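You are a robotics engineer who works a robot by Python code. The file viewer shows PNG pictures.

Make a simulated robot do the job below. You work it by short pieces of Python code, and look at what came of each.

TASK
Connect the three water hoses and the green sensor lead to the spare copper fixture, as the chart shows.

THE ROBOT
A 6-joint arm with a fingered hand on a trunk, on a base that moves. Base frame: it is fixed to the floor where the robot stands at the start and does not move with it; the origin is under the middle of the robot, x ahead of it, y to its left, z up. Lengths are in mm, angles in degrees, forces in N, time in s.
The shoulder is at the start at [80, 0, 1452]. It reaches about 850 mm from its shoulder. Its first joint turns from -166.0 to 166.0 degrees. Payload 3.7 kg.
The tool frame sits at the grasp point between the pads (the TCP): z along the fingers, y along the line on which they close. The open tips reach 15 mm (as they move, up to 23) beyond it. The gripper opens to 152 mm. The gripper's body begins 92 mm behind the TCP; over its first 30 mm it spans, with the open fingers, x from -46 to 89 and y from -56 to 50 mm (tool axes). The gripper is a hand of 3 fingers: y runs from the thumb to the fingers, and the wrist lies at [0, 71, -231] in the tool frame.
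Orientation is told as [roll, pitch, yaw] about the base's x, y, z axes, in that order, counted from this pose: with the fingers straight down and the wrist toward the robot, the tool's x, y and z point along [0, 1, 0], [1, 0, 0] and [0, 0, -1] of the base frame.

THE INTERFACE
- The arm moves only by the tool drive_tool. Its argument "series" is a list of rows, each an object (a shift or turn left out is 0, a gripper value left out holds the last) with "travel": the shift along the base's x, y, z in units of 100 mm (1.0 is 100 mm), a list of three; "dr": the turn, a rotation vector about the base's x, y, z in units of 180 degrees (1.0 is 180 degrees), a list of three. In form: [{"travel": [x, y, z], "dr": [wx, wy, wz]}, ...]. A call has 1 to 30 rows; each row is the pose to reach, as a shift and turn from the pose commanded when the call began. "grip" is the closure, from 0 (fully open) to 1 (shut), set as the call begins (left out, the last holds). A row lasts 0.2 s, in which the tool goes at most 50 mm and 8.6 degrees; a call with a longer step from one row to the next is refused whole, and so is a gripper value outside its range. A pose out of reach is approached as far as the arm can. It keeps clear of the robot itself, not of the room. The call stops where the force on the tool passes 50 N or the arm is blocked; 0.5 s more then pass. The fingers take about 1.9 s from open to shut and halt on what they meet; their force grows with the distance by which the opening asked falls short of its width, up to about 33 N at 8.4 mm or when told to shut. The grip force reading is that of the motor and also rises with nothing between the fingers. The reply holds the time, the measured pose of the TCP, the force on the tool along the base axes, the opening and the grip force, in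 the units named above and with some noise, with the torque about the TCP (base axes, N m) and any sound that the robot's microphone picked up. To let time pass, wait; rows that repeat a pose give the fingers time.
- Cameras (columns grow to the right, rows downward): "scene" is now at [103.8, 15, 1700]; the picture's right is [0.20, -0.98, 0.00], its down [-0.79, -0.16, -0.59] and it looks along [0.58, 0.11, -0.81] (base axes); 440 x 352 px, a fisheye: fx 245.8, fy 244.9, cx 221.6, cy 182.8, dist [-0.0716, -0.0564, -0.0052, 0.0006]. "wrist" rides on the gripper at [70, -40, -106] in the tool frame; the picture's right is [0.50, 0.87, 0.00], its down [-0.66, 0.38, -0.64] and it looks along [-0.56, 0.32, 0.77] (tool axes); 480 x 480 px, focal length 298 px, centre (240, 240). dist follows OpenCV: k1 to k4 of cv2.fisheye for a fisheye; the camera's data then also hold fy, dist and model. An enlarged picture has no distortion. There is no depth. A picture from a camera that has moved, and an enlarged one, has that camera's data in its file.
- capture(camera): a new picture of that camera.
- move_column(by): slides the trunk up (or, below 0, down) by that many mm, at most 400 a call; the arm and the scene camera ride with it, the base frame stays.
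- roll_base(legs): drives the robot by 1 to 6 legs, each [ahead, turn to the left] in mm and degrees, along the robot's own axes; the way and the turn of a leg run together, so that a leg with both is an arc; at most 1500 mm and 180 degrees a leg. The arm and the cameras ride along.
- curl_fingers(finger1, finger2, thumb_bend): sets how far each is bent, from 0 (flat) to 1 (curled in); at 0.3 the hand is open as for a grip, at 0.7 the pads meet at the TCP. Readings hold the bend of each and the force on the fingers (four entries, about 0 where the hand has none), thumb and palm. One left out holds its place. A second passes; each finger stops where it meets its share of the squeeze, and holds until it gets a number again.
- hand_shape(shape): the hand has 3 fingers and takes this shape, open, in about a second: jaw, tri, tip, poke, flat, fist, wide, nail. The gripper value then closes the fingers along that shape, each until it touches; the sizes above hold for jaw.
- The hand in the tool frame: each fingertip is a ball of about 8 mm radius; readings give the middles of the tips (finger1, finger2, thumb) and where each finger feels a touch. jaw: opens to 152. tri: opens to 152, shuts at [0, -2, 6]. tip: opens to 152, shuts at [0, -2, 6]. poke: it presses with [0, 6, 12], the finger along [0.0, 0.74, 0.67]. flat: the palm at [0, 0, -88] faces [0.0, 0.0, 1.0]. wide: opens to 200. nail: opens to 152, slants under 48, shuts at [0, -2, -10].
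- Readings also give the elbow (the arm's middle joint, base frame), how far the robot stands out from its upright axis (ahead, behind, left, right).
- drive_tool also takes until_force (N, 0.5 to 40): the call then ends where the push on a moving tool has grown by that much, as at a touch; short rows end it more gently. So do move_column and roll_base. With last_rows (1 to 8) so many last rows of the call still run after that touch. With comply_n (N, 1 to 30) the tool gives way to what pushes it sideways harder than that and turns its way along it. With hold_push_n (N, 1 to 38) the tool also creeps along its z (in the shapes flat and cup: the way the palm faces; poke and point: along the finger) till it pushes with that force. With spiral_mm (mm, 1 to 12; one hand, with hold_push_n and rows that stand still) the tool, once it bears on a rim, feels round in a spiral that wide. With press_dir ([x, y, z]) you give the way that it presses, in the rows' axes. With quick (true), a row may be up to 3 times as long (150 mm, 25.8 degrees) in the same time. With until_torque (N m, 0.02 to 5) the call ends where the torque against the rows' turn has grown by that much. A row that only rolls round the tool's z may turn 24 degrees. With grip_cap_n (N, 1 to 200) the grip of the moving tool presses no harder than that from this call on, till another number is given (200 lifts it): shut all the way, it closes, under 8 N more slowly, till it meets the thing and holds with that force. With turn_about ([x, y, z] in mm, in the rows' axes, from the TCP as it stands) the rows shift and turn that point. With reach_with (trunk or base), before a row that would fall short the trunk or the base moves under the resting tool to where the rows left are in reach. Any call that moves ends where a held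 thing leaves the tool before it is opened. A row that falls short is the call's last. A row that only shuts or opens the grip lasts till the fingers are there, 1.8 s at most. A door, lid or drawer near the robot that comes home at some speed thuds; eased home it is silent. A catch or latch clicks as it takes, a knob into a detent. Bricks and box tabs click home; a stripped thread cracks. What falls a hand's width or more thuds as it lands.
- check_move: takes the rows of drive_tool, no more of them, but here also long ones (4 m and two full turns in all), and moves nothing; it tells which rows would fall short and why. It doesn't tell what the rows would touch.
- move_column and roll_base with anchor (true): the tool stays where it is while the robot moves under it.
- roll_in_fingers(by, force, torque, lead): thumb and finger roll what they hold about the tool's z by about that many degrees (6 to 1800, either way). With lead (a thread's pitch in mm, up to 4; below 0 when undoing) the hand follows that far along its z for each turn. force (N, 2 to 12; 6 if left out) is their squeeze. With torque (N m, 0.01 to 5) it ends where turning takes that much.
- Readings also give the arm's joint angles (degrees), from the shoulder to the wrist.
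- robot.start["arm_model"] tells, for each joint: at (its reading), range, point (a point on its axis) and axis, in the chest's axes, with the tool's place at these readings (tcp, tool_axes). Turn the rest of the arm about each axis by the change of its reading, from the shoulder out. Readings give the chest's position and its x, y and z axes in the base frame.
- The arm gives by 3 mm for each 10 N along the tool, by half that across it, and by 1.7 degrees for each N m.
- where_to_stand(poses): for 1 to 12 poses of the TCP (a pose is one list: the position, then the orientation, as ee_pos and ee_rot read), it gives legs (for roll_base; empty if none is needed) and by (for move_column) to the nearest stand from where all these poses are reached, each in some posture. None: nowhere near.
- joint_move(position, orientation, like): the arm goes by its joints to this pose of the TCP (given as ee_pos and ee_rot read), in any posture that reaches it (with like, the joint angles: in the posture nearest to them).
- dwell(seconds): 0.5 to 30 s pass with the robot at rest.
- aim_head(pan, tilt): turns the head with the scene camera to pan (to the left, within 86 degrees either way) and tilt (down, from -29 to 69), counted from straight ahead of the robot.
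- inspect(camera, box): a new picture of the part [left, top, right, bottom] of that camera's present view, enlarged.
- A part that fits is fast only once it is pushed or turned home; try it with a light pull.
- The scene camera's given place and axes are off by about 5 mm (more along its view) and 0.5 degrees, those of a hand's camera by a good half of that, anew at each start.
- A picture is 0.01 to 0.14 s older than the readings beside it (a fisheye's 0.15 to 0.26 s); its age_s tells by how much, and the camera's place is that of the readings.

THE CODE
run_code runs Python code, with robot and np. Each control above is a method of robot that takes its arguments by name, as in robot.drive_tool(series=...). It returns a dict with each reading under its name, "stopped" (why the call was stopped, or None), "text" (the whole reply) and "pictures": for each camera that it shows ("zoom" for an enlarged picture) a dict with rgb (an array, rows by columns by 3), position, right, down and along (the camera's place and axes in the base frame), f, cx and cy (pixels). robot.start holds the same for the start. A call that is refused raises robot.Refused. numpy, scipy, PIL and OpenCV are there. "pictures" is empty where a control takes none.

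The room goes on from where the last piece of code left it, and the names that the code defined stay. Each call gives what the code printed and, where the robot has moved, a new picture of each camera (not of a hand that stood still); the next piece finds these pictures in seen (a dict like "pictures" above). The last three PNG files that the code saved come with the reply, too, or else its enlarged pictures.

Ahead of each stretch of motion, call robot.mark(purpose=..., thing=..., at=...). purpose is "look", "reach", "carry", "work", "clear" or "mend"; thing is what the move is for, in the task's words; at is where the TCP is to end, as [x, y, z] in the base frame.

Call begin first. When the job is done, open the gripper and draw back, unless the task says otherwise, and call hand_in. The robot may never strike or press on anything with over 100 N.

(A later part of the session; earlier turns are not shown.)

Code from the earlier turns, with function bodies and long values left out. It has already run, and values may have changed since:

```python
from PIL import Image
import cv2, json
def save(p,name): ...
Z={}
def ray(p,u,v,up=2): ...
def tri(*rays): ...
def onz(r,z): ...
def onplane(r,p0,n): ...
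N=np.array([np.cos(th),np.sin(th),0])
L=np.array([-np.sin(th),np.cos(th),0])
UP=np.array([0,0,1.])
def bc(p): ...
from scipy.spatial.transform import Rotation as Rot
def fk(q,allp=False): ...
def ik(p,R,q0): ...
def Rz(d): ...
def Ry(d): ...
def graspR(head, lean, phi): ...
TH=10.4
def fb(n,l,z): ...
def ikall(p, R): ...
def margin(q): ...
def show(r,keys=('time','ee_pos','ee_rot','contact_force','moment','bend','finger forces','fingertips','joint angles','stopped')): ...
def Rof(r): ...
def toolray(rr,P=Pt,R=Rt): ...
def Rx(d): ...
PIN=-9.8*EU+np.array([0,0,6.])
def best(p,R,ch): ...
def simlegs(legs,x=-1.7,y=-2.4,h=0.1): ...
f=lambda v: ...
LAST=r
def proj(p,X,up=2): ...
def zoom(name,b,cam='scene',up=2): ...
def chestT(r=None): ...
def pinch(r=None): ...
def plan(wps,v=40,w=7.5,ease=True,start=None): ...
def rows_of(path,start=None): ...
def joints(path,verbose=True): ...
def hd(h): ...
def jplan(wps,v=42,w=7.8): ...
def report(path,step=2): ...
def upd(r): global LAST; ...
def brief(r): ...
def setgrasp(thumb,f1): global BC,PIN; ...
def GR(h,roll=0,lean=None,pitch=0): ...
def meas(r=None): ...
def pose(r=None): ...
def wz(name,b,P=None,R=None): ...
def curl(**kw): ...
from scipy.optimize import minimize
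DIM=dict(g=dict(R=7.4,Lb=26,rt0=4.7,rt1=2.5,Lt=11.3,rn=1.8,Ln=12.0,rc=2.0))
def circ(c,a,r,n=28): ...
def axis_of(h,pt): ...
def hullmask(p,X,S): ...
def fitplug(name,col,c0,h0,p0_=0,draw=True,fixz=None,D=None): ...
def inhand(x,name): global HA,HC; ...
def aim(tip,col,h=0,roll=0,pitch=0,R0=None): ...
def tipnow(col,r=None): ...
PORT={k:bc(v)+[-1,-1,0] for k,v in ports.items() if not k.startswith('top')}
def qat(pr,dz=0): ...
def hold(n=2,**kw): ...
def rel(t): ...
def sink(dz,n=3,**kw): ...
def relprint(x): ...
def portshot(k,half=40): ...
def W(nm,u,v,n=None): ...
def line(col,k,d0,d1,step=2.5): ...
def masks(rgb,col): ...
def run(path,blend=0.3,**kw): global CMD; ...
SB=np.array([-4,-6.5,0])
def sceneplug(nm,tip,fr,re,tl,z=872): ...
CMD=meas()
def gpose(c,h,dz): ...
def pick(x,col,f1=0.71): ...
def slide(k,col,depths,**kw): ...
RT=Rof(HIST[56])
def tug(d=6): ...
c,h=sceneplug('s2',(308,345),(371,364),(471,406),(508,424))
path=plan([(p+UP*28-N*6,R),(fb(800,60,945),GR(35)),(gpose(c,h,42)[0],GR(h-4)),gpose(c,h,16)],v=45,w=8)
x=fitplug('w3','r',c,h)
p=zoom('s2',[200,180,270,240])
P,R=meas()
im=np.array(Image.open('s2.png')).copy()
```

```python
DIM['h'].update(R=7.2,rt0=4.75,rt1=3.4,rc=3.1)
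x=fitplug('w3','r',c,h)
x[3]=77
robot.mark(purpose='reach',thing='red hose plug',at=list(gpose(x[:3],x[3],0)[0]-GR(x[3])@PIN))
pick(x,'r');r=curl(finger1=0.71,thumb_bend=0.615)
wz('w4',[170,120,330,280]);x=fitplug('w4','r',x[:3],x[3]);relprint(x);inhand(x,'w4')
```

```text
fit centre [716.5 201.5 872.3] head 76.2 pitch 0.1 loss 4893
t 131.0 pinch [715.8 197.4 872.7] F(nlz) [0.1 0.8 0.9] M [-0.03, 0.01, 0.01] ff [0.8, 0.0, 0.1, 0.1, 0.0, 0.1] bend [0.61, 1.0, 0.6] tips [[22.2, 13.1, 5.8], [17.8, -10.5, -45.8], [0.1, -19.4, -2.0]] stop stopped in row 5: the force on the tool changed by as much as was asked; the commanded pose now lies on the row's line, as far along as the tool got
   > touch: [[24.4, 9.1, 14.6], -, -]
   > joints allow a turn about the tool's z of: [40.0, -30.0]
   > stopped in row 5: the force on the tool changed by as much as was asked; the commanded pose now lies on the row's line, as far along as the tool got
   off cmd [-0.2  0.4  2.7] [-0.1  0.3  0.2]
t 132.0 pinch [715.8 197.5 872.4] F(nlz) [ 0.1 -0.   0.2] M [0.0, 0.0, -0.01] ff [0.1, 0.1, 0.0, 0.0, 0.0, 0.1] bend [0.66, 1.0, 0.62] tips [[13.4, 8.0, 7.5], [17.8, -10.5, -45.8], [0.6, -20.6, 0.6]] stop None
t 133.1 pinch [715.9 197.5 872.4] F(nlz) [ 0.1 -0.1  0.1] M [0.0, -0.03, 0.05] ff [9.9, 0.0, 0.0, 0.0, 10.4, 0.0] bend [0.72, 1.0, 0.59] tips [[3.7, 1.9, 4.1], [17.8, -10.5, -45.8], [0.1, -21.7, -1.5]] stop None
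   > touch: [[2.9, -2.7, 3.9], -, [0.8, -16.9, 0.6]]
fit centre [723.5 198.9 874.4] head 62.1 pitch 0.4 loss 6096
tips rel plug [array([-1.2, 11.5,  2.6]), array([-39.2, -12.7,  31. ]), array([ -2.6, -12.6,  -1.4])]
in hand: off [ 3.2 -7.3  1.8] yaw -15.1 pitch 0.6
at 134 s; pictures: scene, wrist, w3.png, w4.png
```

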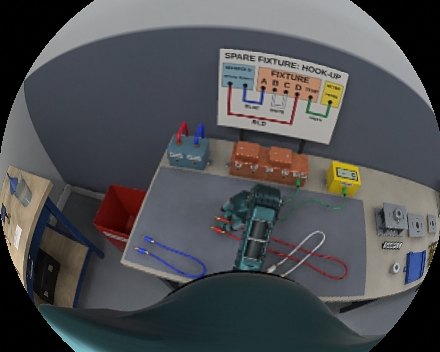

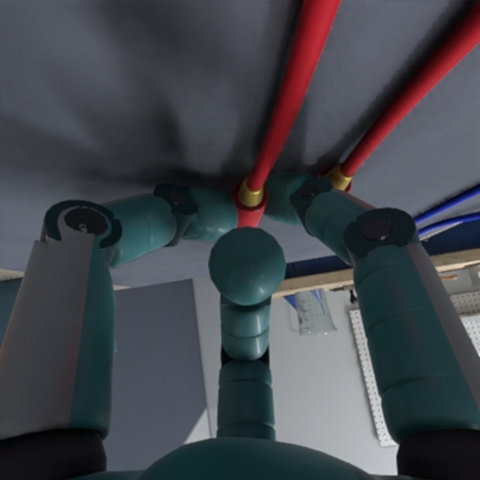

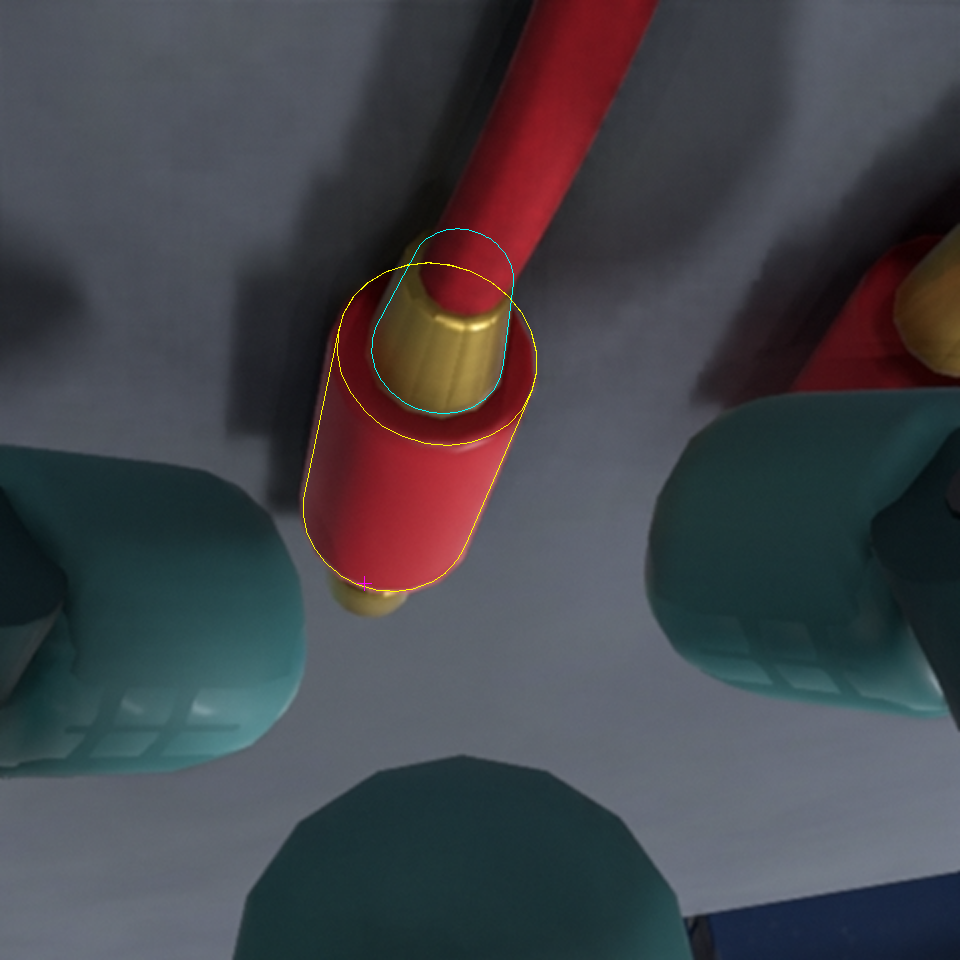

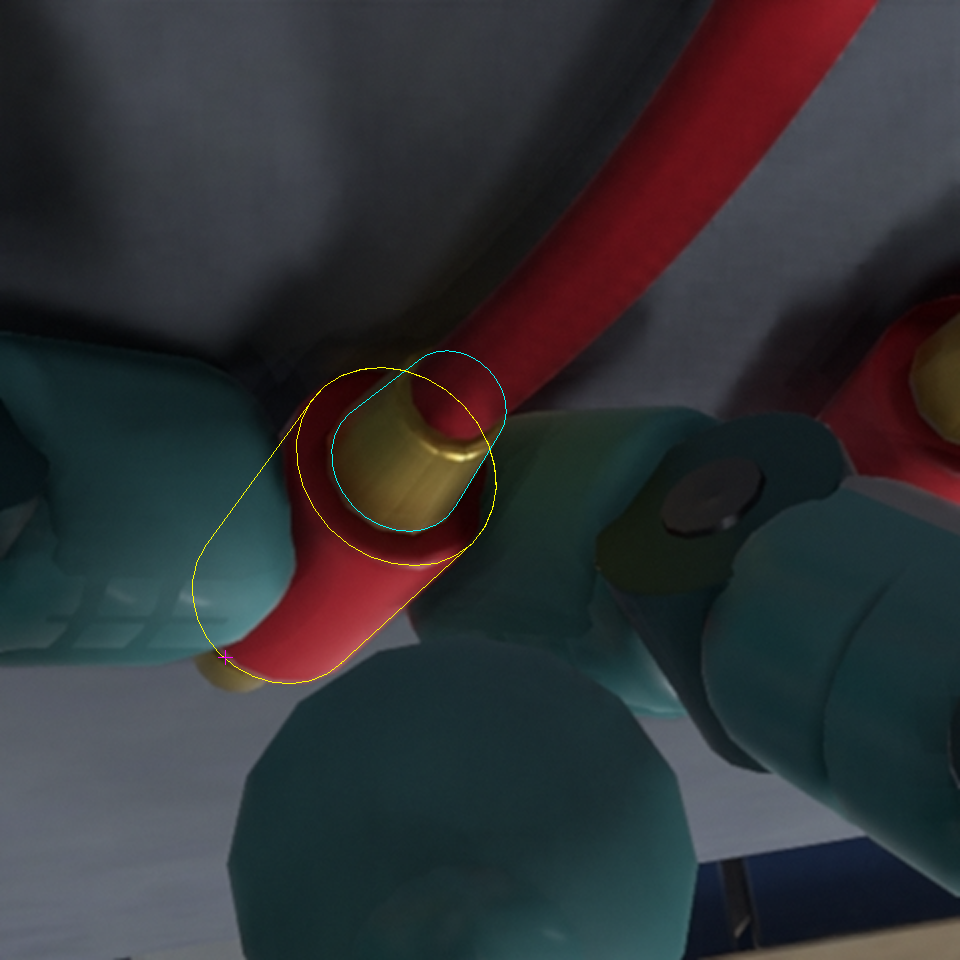

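```python
def fith(name,col,c0,h0,p0_=0,draw=True,D=None,free=()):
    p=Z[name];D=dict(D or DIM['h']);S=960
    rgb=cv2.resize(p['rgb'],(S,S),interpolation=cv2.INTER_CUBIC)
    body,gold,fing=masks(rgb,col)
    def model(x,D):
        c=x[:3];a=axis_of(x[3],x[4])
        rear=c-a*D['Lb']/2;fr=c+a*D['Lb']/2
        mb=hullmask(p,np.r_[circ(rear,a,D['R']),circ(fr,a,D['R'])],S)>0
        mt=hullmask(p,np.r_[circ(rear,a,D['rt0']),circ(rear-a*D['Lt'],a,D['rt1'])],S)>0
        me=hullmask(p,circ(rear-a*D['Lt'],a,D['rc']),S)>0
        nb=fr+a*(D['Ln']-D['rn'])
        mn=hullmask(p,np.r_[circ(fr,a,D['rn']),circ(nb,a,D['rn']),circ(nb+a*D['rn']*.7,a,D['rn']*.7),circ(nb+a*D['rn'],a,1)],S)>0
        return mb,mt,me,mn
    x=np.r_[c0,h0,p0_].astype(float)
    A=np.c_[p['right'],p['down'],p['along']]
    for it in range(3):
        mb,mt,me,mn=model(x,D)
        a=axis_of(x[3],x[4]);te=x[:3]-a*(D['Lb']/2+D['Lt'])
        hose=hullmask(p,np.r_[circ(te-a*3,a,D['rc']),circ(te-a*8,a,D['rc']+2.5),circ(te-a*25,a,D['rc']+9)],S)>0
        roi=cv2.dilate((mb|mt|mn).astype(np.uint8),np.ones((61,61) if it==0 else (25,25),np.uint8))>0
        w=roi&~(cv2.dilate(fing.astype(np.uint8),np.ones((5,5),np.uint8))>0)&~hose
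        idx=np.nonzero(w);b_=body[idx];t_=gold[idx]
        x0=x.copy();D0=dict(D);vd=(x0[:3]-p['position']);vd/=np.linalg.norm(vd)
        def tox(v):
            c=x0[:3]+A[:,0]*v[0]+A[:,1]*v[1]+vd*v[2]*3
            D=dict(D0)
            for i,k in enumerate(free): D[k]=D0[k]+v[5+i]*(1 if k[0]=='L' else .3)
            return np.r_[c,x0[3]+3*v[3],x0[4]+3*v[4]],D
        def loss(v):
            mb,mt,me,mn=[m[idx] for m in model(*tox(v))]
            B=(mb&~mt)|me;T=(mt&~me)|(mn&~mb)
            return np.sum(B!=b_)+np.sum(T!=t_)*1.0
        n=5+len(free)
        s=minimize(loss,np.zeros(n),method='Nelder-Mead',options=dict(initial_simplex=np.r_[np.zeros((1,n)),np.eye(n)*[1.5,.7,.4][it]],maxfev=45*n,xatol=.01,fatol=3))
        x,D=tox(s.x)
    if draw:
        im=rgb.copy()
        for m,cc in zip(model(x,D),[(255,255,0),(0,255,255),(0,255,255),(255,0,255)]):
            cs,_=cv2.findContours(m.astype(np.uint8),cv2.RETR_EXTERNAL,cv2.CHAIN_APPROX_NONE);cv2.drawContours(im,cs,-1,cc,1)
        a=axis_of(x[3],x[4]);uv,_=proj(p,circ(x[:3]-a*D['Lb']/2,a,D['R']));cv2.polylines(im,[uv.round().astype(np.int32)],True,(255,255,0),1)
        Image.fromarray(im).save(name+'.png')
    print('fit centre',bc(x[:3]),'head %.1f pitch %.1f loss %d'%(x[3],x[4],s.fun),{k:round(D[k],2) for k in free})
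    return x
DIM['h']=dict(R=7.5,Lb=26,rt0=5,rt1=3.8,Lt=10,rn=4,Ln=16,rc=3.2)
xa=fith('w3','r',fb(716.5,201.5,872.3),76,free=('rt0','rt1','rc'))
xb=fith('w4','r',x[:3],x[3],free=('rt0','rt1','rc'))
rgb=cv2.resize(Z['w4']['rgb'],(960,960),interpolation=cv2.INTER_CUBIC);b,g,f=masks(rgb,'r')
Image.fromarray((np.dstack([b,g,f])*255).astype(np.uint8)).save('m.png')
```

```text
fit centre [716.7 207.  869.8] head 76.0 pitch 1.4 loss 4373 {'rt0': np.float64(4.98), 'rt1': np.float64(3.91), 'rc': np.float64(2.79)}
fit centre [724.  204.  872.5] head 61.2 pitch 1.4 loss 4471 {'rt0': np.float64(5.14), 'rt1': np.float64(3.91), 'rc': np.float64(2.89)}
at 134 s; pictures: w3.png, w4.png, m.png
```

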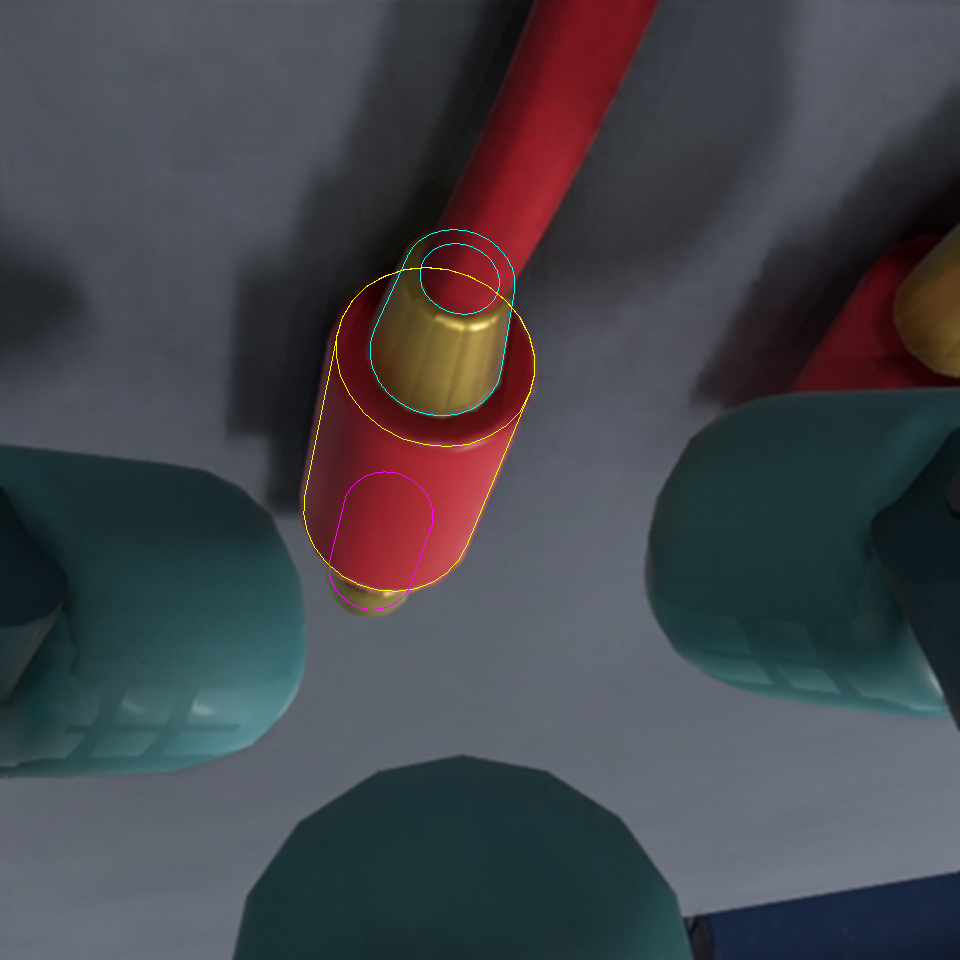

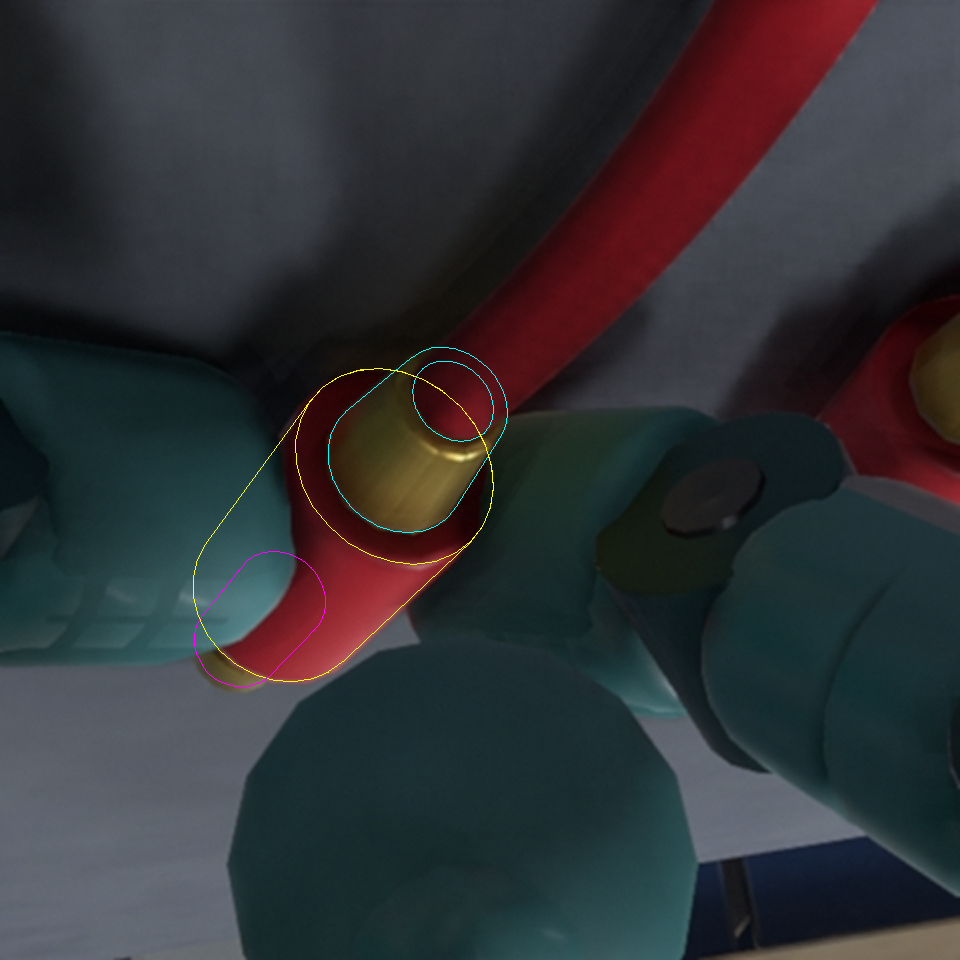

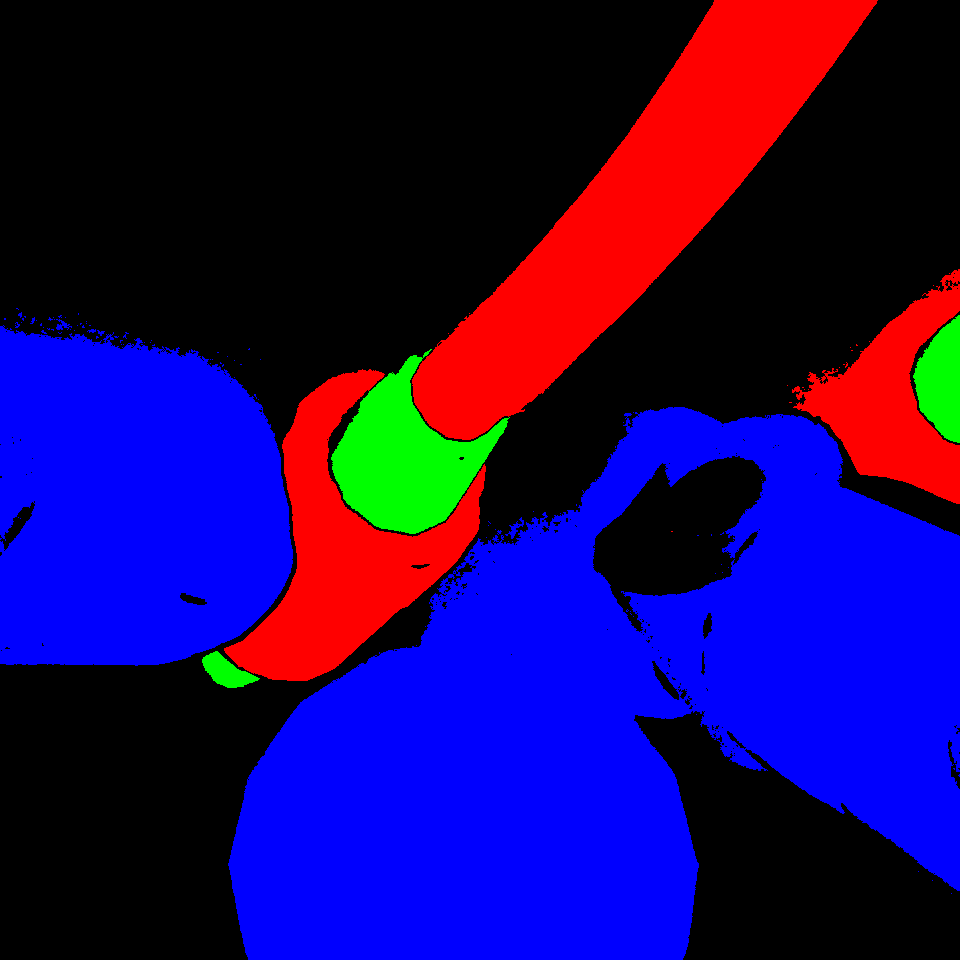

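```python
DIM['h']=dict(R=7.25,Lb=26,rt0=4.9,rt1=3.8,Lt=10,rn=4.1,Ln=16.5,rc=2.8)
x=fith('w4','r',x[:3],x[3],draw=False);relprint(x);inhand(x,'w4')
P,R=CMD;p=P+R@PIN
end=aim(fb(*PORT['D'])-N*10,'r',roll=-4)
print(bc(end[0]),qat(end))
path=plan([(p+UP*14+N*3,R),(fb(775,160,912),GR(55,-1)),(fb(830,75,912),GR(28,-3)),(end[0]-N*8+L*3+UP*2,end[1]),end],v=28,w=6)
joints(path);report(path)
robot.mark(purpose='carry',thing='red hose plug to fixture D',at=list(path[-1][0]))
r=run(path)
def look(col,box=[170,140,330,300],nm='w4'):
    wz(nm,box);P,R=CMD;a=Rz(-TH)@R@HA
    x=fith(nm,col,P+R@HC,np.degrees(np.arctan2(a[1],a[0])),np.degrees(np.arcsin(a[2])));relprint(x);inhand(x,nm)
    print('nose tip',bc(x[:3]+axis_of(x[3],x[4])*(13+DIM['h']['Ln'])));return x
x=look('r')
```

```text
fit centre [723.6 200.3 873.8] head 62.3 pitch 0.7 loss 4572 {}
tips rel plug [array([-2.5, 10.9,  3.2]), array([-40.4, -13.2,  31.6]), array([ -4. , -13.2,  -0.8])]
in hand: off [ 4.6 -7.   1.2] yaw -14.9 pitch 0.9
[860.2  28.1 901. ] [ 13.  25.   0.  91. -18. -91. -87.]
rows 13 min margin 18.4 max step [1. 2. 0. 3. 3. 1. 5.] end [ 13.  25.   0.  91. -18. -91. -87.]
[718.4 197.5 886. ] cam [712.   73.9 932.4]
[745.1 183.1 905.8] cam [713.6  63.5 952.4]
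[777.3 157.8 912. ] cam [721.8  47.4 958.7]
[802.6 124.1 912. ] cam [725.4  27.8 959.2]
[825.1  83.8 912. ] cam [729.6   5.7 959.3]
[842.6  42.1 906.9] cam [734.2 -14.5 957.1]
[860.2  28.1 901. ] cam [748.4 -19.9 952.5]
[860.2  28.1 901. ] cam [748.4 -19.9 952.5]
t 137.5 pinch [860.3  28.  900.6] F(nlz) [ 0.5 -0.6  0.2] M [0.02, -0.01, -0.01] ff [9.7, 0.1, 0.0, 0.0, 10.3, 0.1] bend [0.71, 1.0, 0.63] tips [[7.2, 4.1, 4.2], [17.8, -10.5, -45.8], [-0.1, -18.4, 0.8]] stop None
   > touch: [[6.9, -0.6, 7.0], -, [4.7, -15.6, 8.7]]
   > joints allow a turn about the tool's z of: [40.0, -70.0]
   off cmd [ 0.1 -0.  -0.5] [-0.7  0.  -0.1]
fit centre [867.8  26.5 897.7] head 6.8 pitch 9.1 loss 5418 {}
tips rel plug [array([-4.3, 10.7,  6.2]), array([-36.5,  -9.3,  37.8]), array([ -4.5, -12.9,   4.4])]
in hand: off [ 7.  -3.2 -3.2] yaw -8.8 pitch 10.6
nose tip [896.7  30.  902.4]
at 138 s; pictures: scene, wrist, w4.png
```

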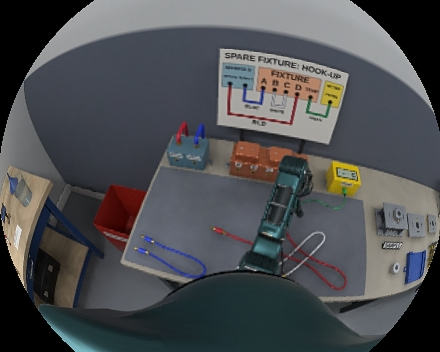

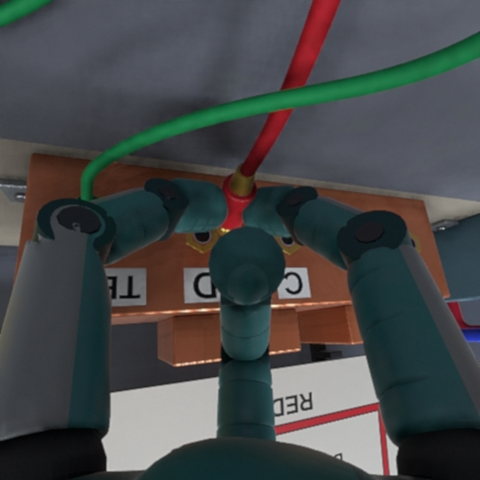

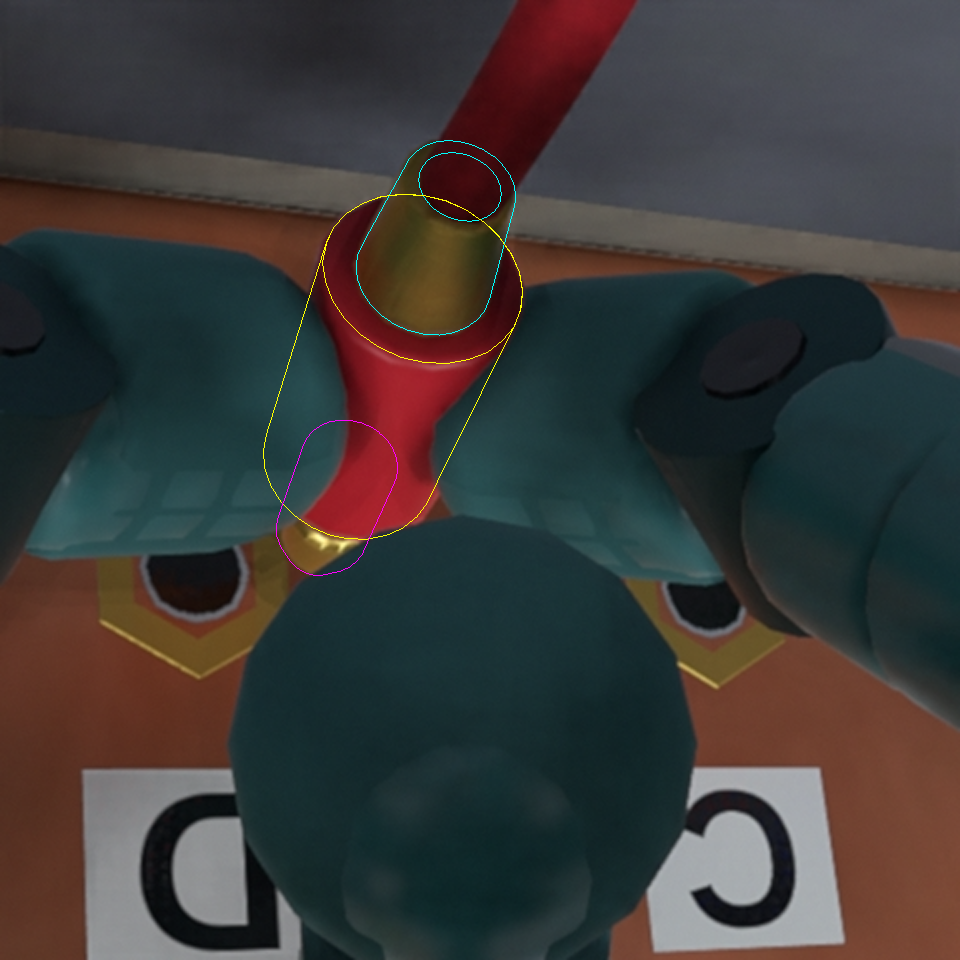

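```python
print('D hex',W('w4',200,678),'hole',W('w4',196,570),'C hex',W('w4',717,688))
pt=fb(*PORT['D'])
end=aim(pt-N*4,'r',R0=CMD[1]);print(bc(end[0]),qat(end),np.degrees(Rot.from_matrix(end[1]@CMD[1].T).as_rotvec()))
robot.mark(purpose='carry',thing='red hose plug to fixture D',at=list(end[0]-end[1]@PIN))
r=run(plan([end],v=6,w=4))
x=look('r')
```

```text
D hex [906.   21.5 911.9] hole [906.   21.5 901.4] C hex [906.   76.7 912. ]
[865.8  25.  906.8] [  11.   33.    0.   82.  -23. -101.  -83.] [-1.7  9.  -6.8]
t 138.9 pinch [866.3  26.  908.5] F(nlz) [ 0.   0.1 -0.6] M [0.03, -0.04, 0.01] ff [9.6, 0.0, 0.0, 0.0, 10.3, 0.0] bend [0.71, 1.0, 0.63] tips [[7.2, 4.1, 4.2], [17.8, -10.5, -45.8], [-0.1, -18.4, 0.8]] stop None
   > touch: [[6.9, -0.7, 8.7], -, [4.5, -14.8, 9.6]]
   > joints allow a turn about the tool's z of: [30.0, -80.0]
   off cmd [0.5 1.  1.7] [-0.   0.1 -0. ]
fit centre [873.2  23.4 902.7] head 0.2 pitch 1.7 loss 4896 {}
tips rel plug [array([-4.5, 10.2,  7.4]), array([-35.7, -10.3,  44.4]), array([ -4.9, -13.6,   5.4])]
in hand: off [ 7.6 -2.8 -3.4] yaw -8.7 pitch 12.3
nose tip [902.7  23.5 903.5]
at 139 s; pictures: scene, wrist, w4.png
```

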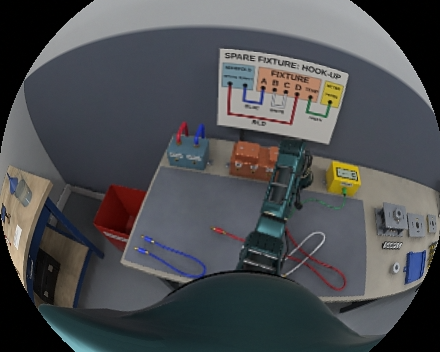

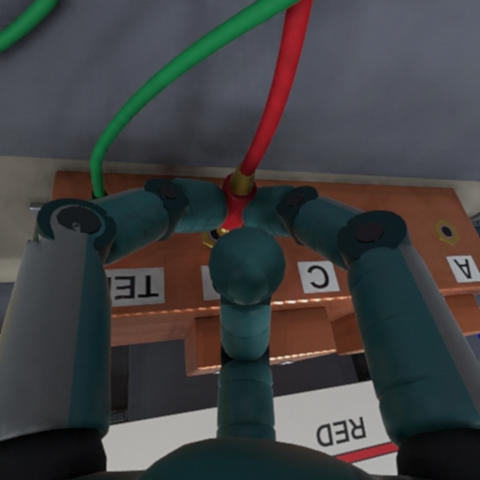

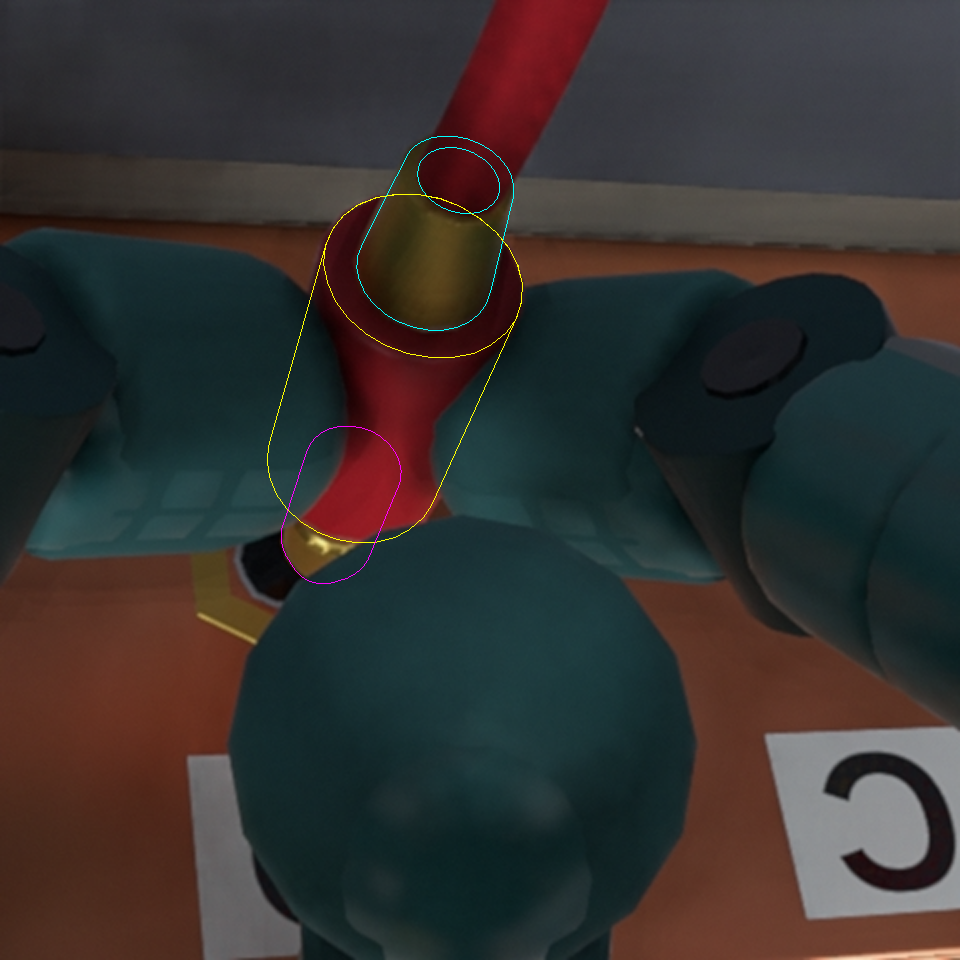

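```python
a=W('w4',198,615)-[0,-9.05,5.22];b=W('w4',188,757)-[0,-11.2,19.1];print(a,b, 'C',W('w4',765,735)-[0,-11.2,19.1],'ring left',W('w4',234,557))
print(bc(tipnow('r')))
```

```text
[906.   21.7 901.9] [906.   21.9 901.6] C [906.   77.  901.7] ring left [906.   16.5 901.2]
[902.7  23.5 903.5]
at 139 s; pictures: none, as the robot has not moved
```

```python
PORT['D']=np.array([906,21.7,902.0]);PORT['C']=np.array([906,76.9,901.8])
robot.mark(purpose='work',thing='red hose plug into fixture D',at=list(CMD[0]+N*14))
r=slide('D','r',(-2.5,-1,1,3,5,7,9,11),until_force=6)
x=look('r')
```

```text
t 140.9 pinch [878.1  24.4 905.6] F(nlz) [-4.3 -0.7 -1.1] M [0.0, 0.01, 0.0] ff [9.0, 0.0, 0.0, 0.0, 9.8, 0.0] bend [0.7, 1.0, 0.63] tips [[7.2, 4.1, 4.2], [17.8, -10.5, -45.8], [-0.1, -18.4, 0.8]] stop None
   > touch: [[7.1, -0.8, 8.3], -, [5.1, -15.3, 9.1]]
   > joints allow a turn about the tool's z of: [40.0, -90.0]
   off cmd [-2.3  0.8 -1.3] [-0.4  0.1  0.2]
fit centre [886.4  22.  902. ] head 2.4 pitch -0.4 loss 6507 {}
tips rel plug [array([-3. , 10. ,  7.5]), array([-35.3,  -9.2,  45.4]), array([ -4.4, -13.8,   5.5])]
in hand: off [ 6.6 -2.3 -3.6] yaw -6.2 pitch 12.0
nose tip [915.8  23.3 901.8]
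at 141 s; pictures: scene, wrist, w4.png
```

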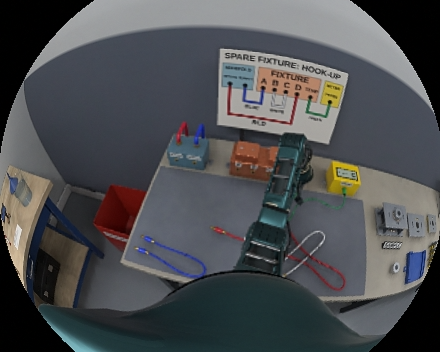

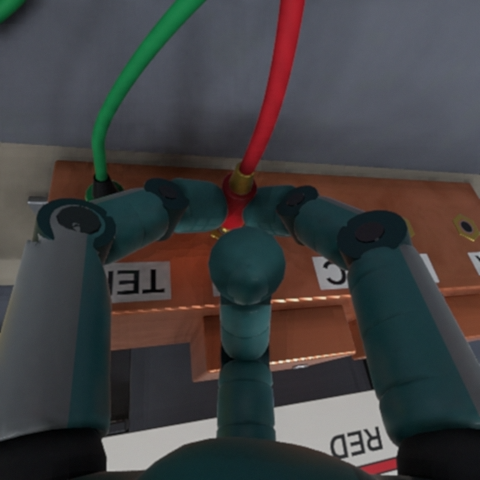

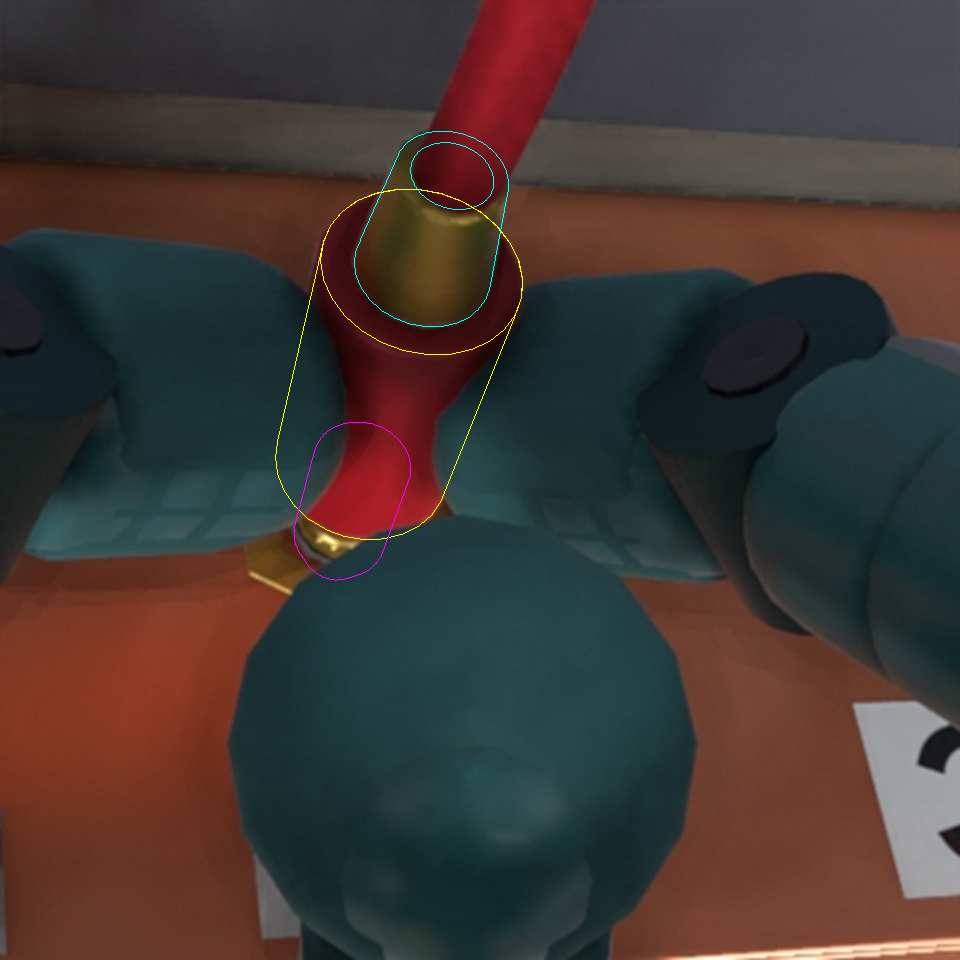

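```python
P,R=CMD
r=run([(P+N*d+UP*u,R) for d,u in ((2,.3),(4,.6),(5.5,.8),(6.5,1))],until_force=5)
wz('w4',[170,140,330,300],*meas());x=fith('w4','r',x[:3]+N*3,0);relprint(x)
```

```text
t 142.8 pinch [888.5  24.  908. ] F(nlz) [-0.3  0.6  0.1] M [0.01, 0.03, 0.01] ff [0.8, 0.1, 0.0, 0.0, 0.0, 0.0] bend [0.75, 1.0, 0.6] tips [[-1.0, -1.3, -1.1], [17.8, -10.5, -45.8], [1.0, -20.8, -1.8]] stop stopped in row 4: the held thing left the tool; the commanded pose is now the measured one
   > touch: [[-1.8, -6.7, 7.4], -, -]
   > joints allow a turn about the tool's z of: [40.0, -90.0]
   > stopped in row 4: the held thing left the tool; the commanded pose is now the measured one
   off cmd [1.6 0.5 0.1] [-0.3 -0.1  0.1]
fit centre [887.6  21.8 901.2] head -1.6 pitch 4.1 loss 8103 {}
tips rel plug [array([ 8.5,  1.9, 14.8]), array([-24. , -10.6,  47.4]), array([  1.7, -15.6,   8.8])]
at 143 s; pictures: scene, wrist, w4.png
```

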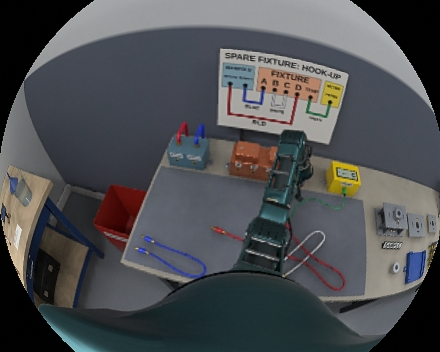

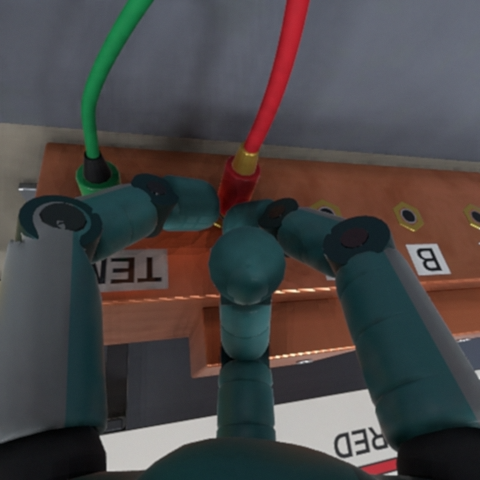

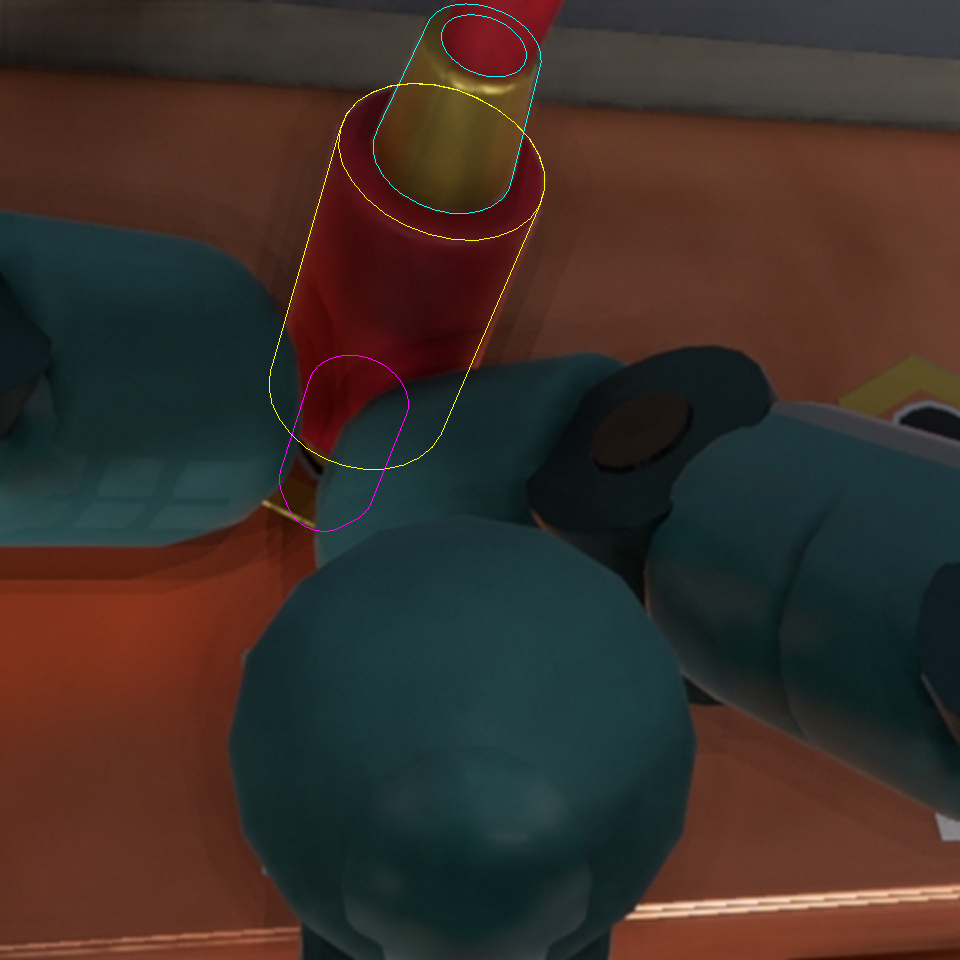

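```python
def totail(x,col,R=None):
    R=RT if R is None else R
    a=axis_of(x[3]*.5,x[4]*.7);tl=x[:3]-a*22
    mid=(np.array([10.4,5.8,6.4])+np.array([-0.2,-7.3,2.4]))/2   # middle of the closed tips, tool frame
    P=tl-R@mid+N*0.5
    r=run(plan([(P+R@PIN,R)],v=12,w=5))
    wz('w5',[160,110,340,290])
    x=(fitplug if col=='g' else fith)('w5',col,x[:3],0,x[4]);relprint(x);return x
robot.mark(purpose='work',thing='red hose plug into fixture D',at=list(fb(863,20,899)-RT@PIN))
curl(finger1=0.625,thumb_bend=0.595)
x=totail(x,'r')
```

```text
t 143.7 pinch [887.3  24.1 907.5] F(nlz) [ 0.  -0.3  0.8] M [-0.01, -0.03, -0.02] ff [0.0, 0.0, 0.0, 0.0, 0.0, 0.1] bend [0.61, 1.0, 0.6] tips [[22.1, 12.4, 5.6], [17.8, -10.5, -45.8], [-0.1, -21.5, 0.5]] stop None
t 145.2 pinch [862.3  19.4 898.3] F(nlz) [ 0.4  0.7 -0.4] M [0.0, 0.01, 0.0] ff [0.0, 0.1, 0.0, 0.0, 0.0, 0.0] bend [0.62, 1.0, 0.6] tips [[20.6, 12.0, 6.6], [17.8, -10.5, -45.8], [-0.1, -21.5, 0.5]] stop None
   > joints allow a turn about the tool's z of: [40.0, -90.0]
   off cmd [-0.4  0.   0.2] [ 0.2 -0.2  0.1]
fit centre [886.   21.8 900.8] head -1.1 pitch 2.3 loss 2610 {}
tips rel plug [array([-26.8,  18.4,  -5.6]), array([-59.4,  -7.8,  31.9]), array([-24.9, -21.2,  -1.5])]
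at 145 s; pictures: scene, wrist, w5.png
```

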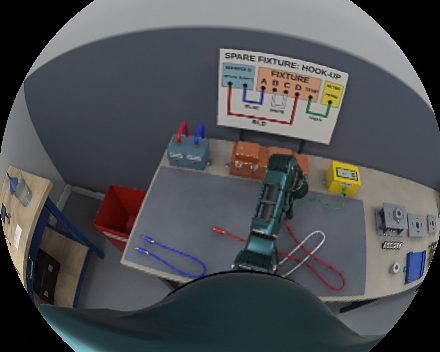

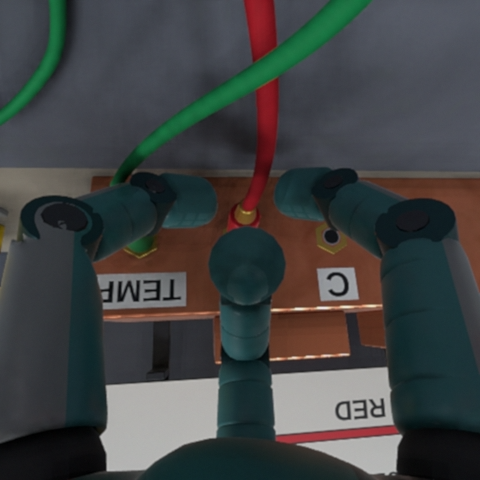

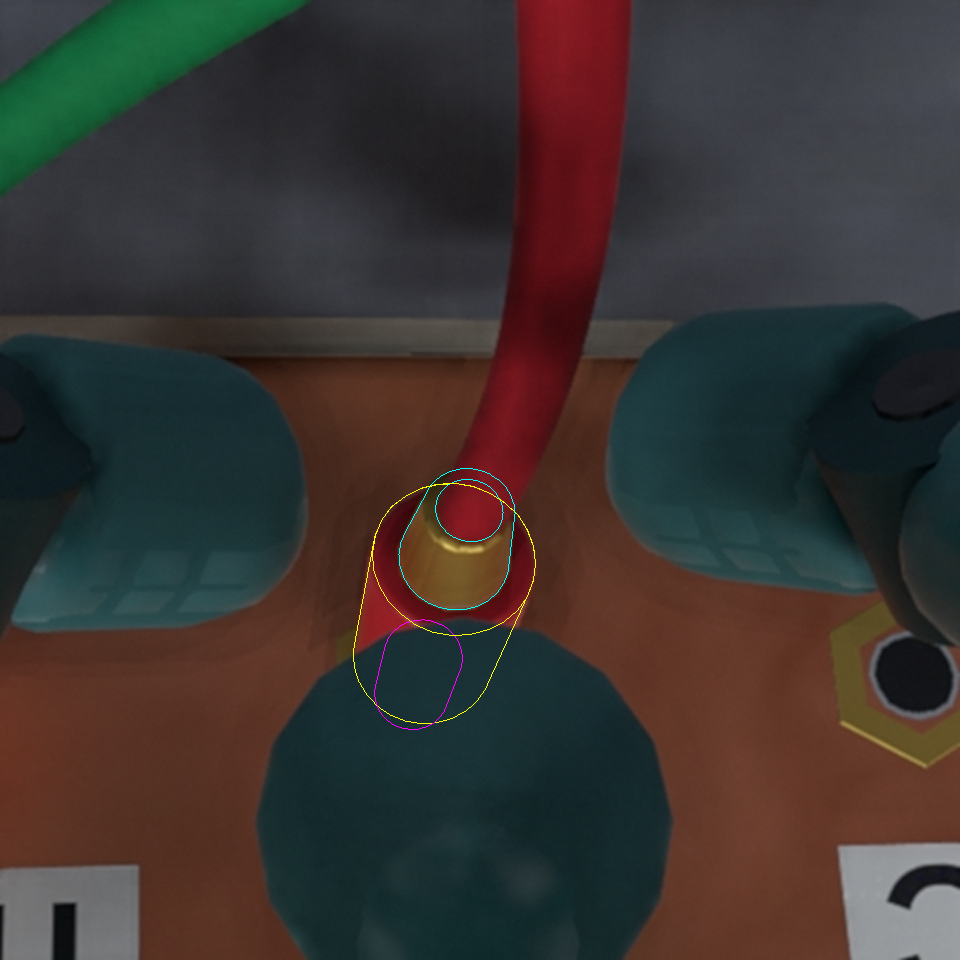

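```python
print('C',W('w5',914,675),W('w5',926,766))
r=curl(finger1=0.725,thumb_bend=0.68)
def tipsnow():
    P,R=meas();t=[bc(P+R@np.array(t)) for t in LAST['fingertips']];print('f1',t[0],'th',t[2],'mid',(t[0]+t[2])/2);return (t[0]+t[2])/2
m=tipsnow()
P,R=CMD
if LAST['finger forces'][0]>5:
    r=run([(P+N*d+UP*d*0.25,R) for d in (3,6,9,11.5,14,16,18)],until_force=22)
    tipsnow()
```

```text
C [906.   76.9 902.1] [906.   76.9 912.5]
t 146.3 pinch [859.8  21.1 898.6] F(nlz) [-1.6  0.6  0.4] M [0.03, 0.04, 0.03] ff [6.1, 0.1, 0.0, 0.1, 8.6, 0.0] bend [0.68, 1.0, 0.67] tips [[10.0, 6.0, 7.7], [17.8, -10.5, -45.8], [0.1, -8.7, 0.8]] stop None
   > touch: [[7.1, 1.2, 8.4], -, [4.4, -5.9, 8.2]]
f1 [863.5  32.3 897.8] th [862.3  14.2 903.4] mid [862.9  23.3 900.6]
t 148.0 pinch [869.4  19.6 900.6] F(nlz) [-16.1  -0.9  -1.2] M [-0.05, 0.12, -0.03] ff [9.3, 0.0, 0.0, 0.0, 16.9, 0.1] bend [0.67, 1.0, 0.69] tips [[10.8, 6.9, 7.3], [17.8, -10.5, -45.8], [-0.6, -8.0, 2.8]] stop None
   > touch: [[7.0, 1.4, 8.9], -, [1.1, -5.2, 10.5]]
   > joints allow a turn about the tool's z of: [50.0, -90.0]
   > heard: snap
   off cmd [-11.    0.2  -2.1] [ 0.   0.9 -0.2]
f1 [872.7  32.  900. ] th [873.9  13.2 904.2] mid [873.3  22.6 902.1]
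at 148 s; pictures: scene, wrist
```

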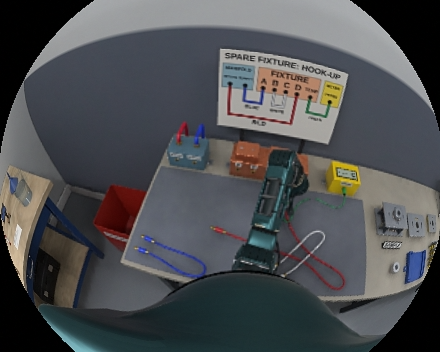

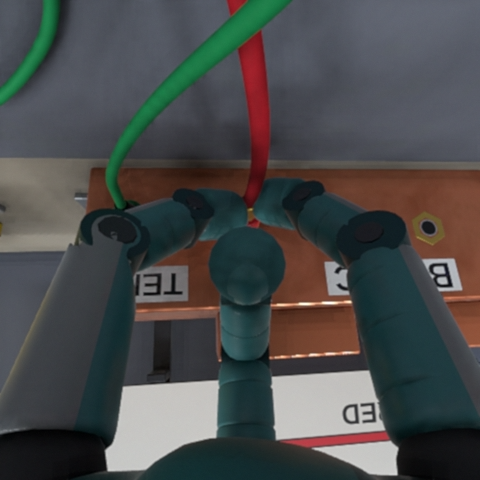

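```python
r=tug();tipsnow()
if bc(np.array(r.get('mean force',r['contact_force'])))[0]>2.5:
    robot.mark(purpose='clear',thing='red hose plug in D',at=list(CMD[0]))
    curl(finger1=0.615,thumb_bend=0.6)
    wz('w5',[160,110,340,290],*meas());x=fith('w5','r',fb(893,21.7,902),0)
    zoom('s2',[195,205,255,255])
    zoom('s1',[120,130,380,320])
```

```text
t 149.2 pinch [867.1  19.3 901.5] F(nlz) [ 6.6 -0.4 -0.3] M [0.02, -0.02, -0.06] ff [9.0, 0.1, 0.1, 0.0, 13.9, 0.1] bend [0.67, 1.0, 0.69] tips [[10.9, 6.2, 8.0], [17.8, -10.5, -45.8], [0.4, -7.4, 3.6]] stop None
   > touch: [[7.8, 0.2, 8.4], -, [3.8, -3.9, 9.7]]
   > joints allow a turn about the tool's z of: [40.0, -90.0]
   off cmd [ 3.5 -0.3  1. ] [-0.1 -0.3 -0.1]
f1 [870.5  31.2 900. ] th [871.4  14.  904.3] mid [870.9  22.6 902.2]
t 150.2 pinch [863.2  21.3 901. ] F(nlz) [ 2.2 -0.1  0. ] M [-0.02, 0.02, 0.01] ff [0.0, 0.1, 0.1, 0.0, 0.0, 0.0] bend [0.61, 1.0, 0.61] tips [[21.3, 13.2, 6.2], [17.8, -10.5, -45.8], [-0.7, -21.5, 1.1]] stop None
fit centre [891.1  22.6 902.6] head -0.5 pitch 1.4 loss 2472 {}
at 150 s; pictures: scene, wrist, w5.png, s2.png, s1.png
```

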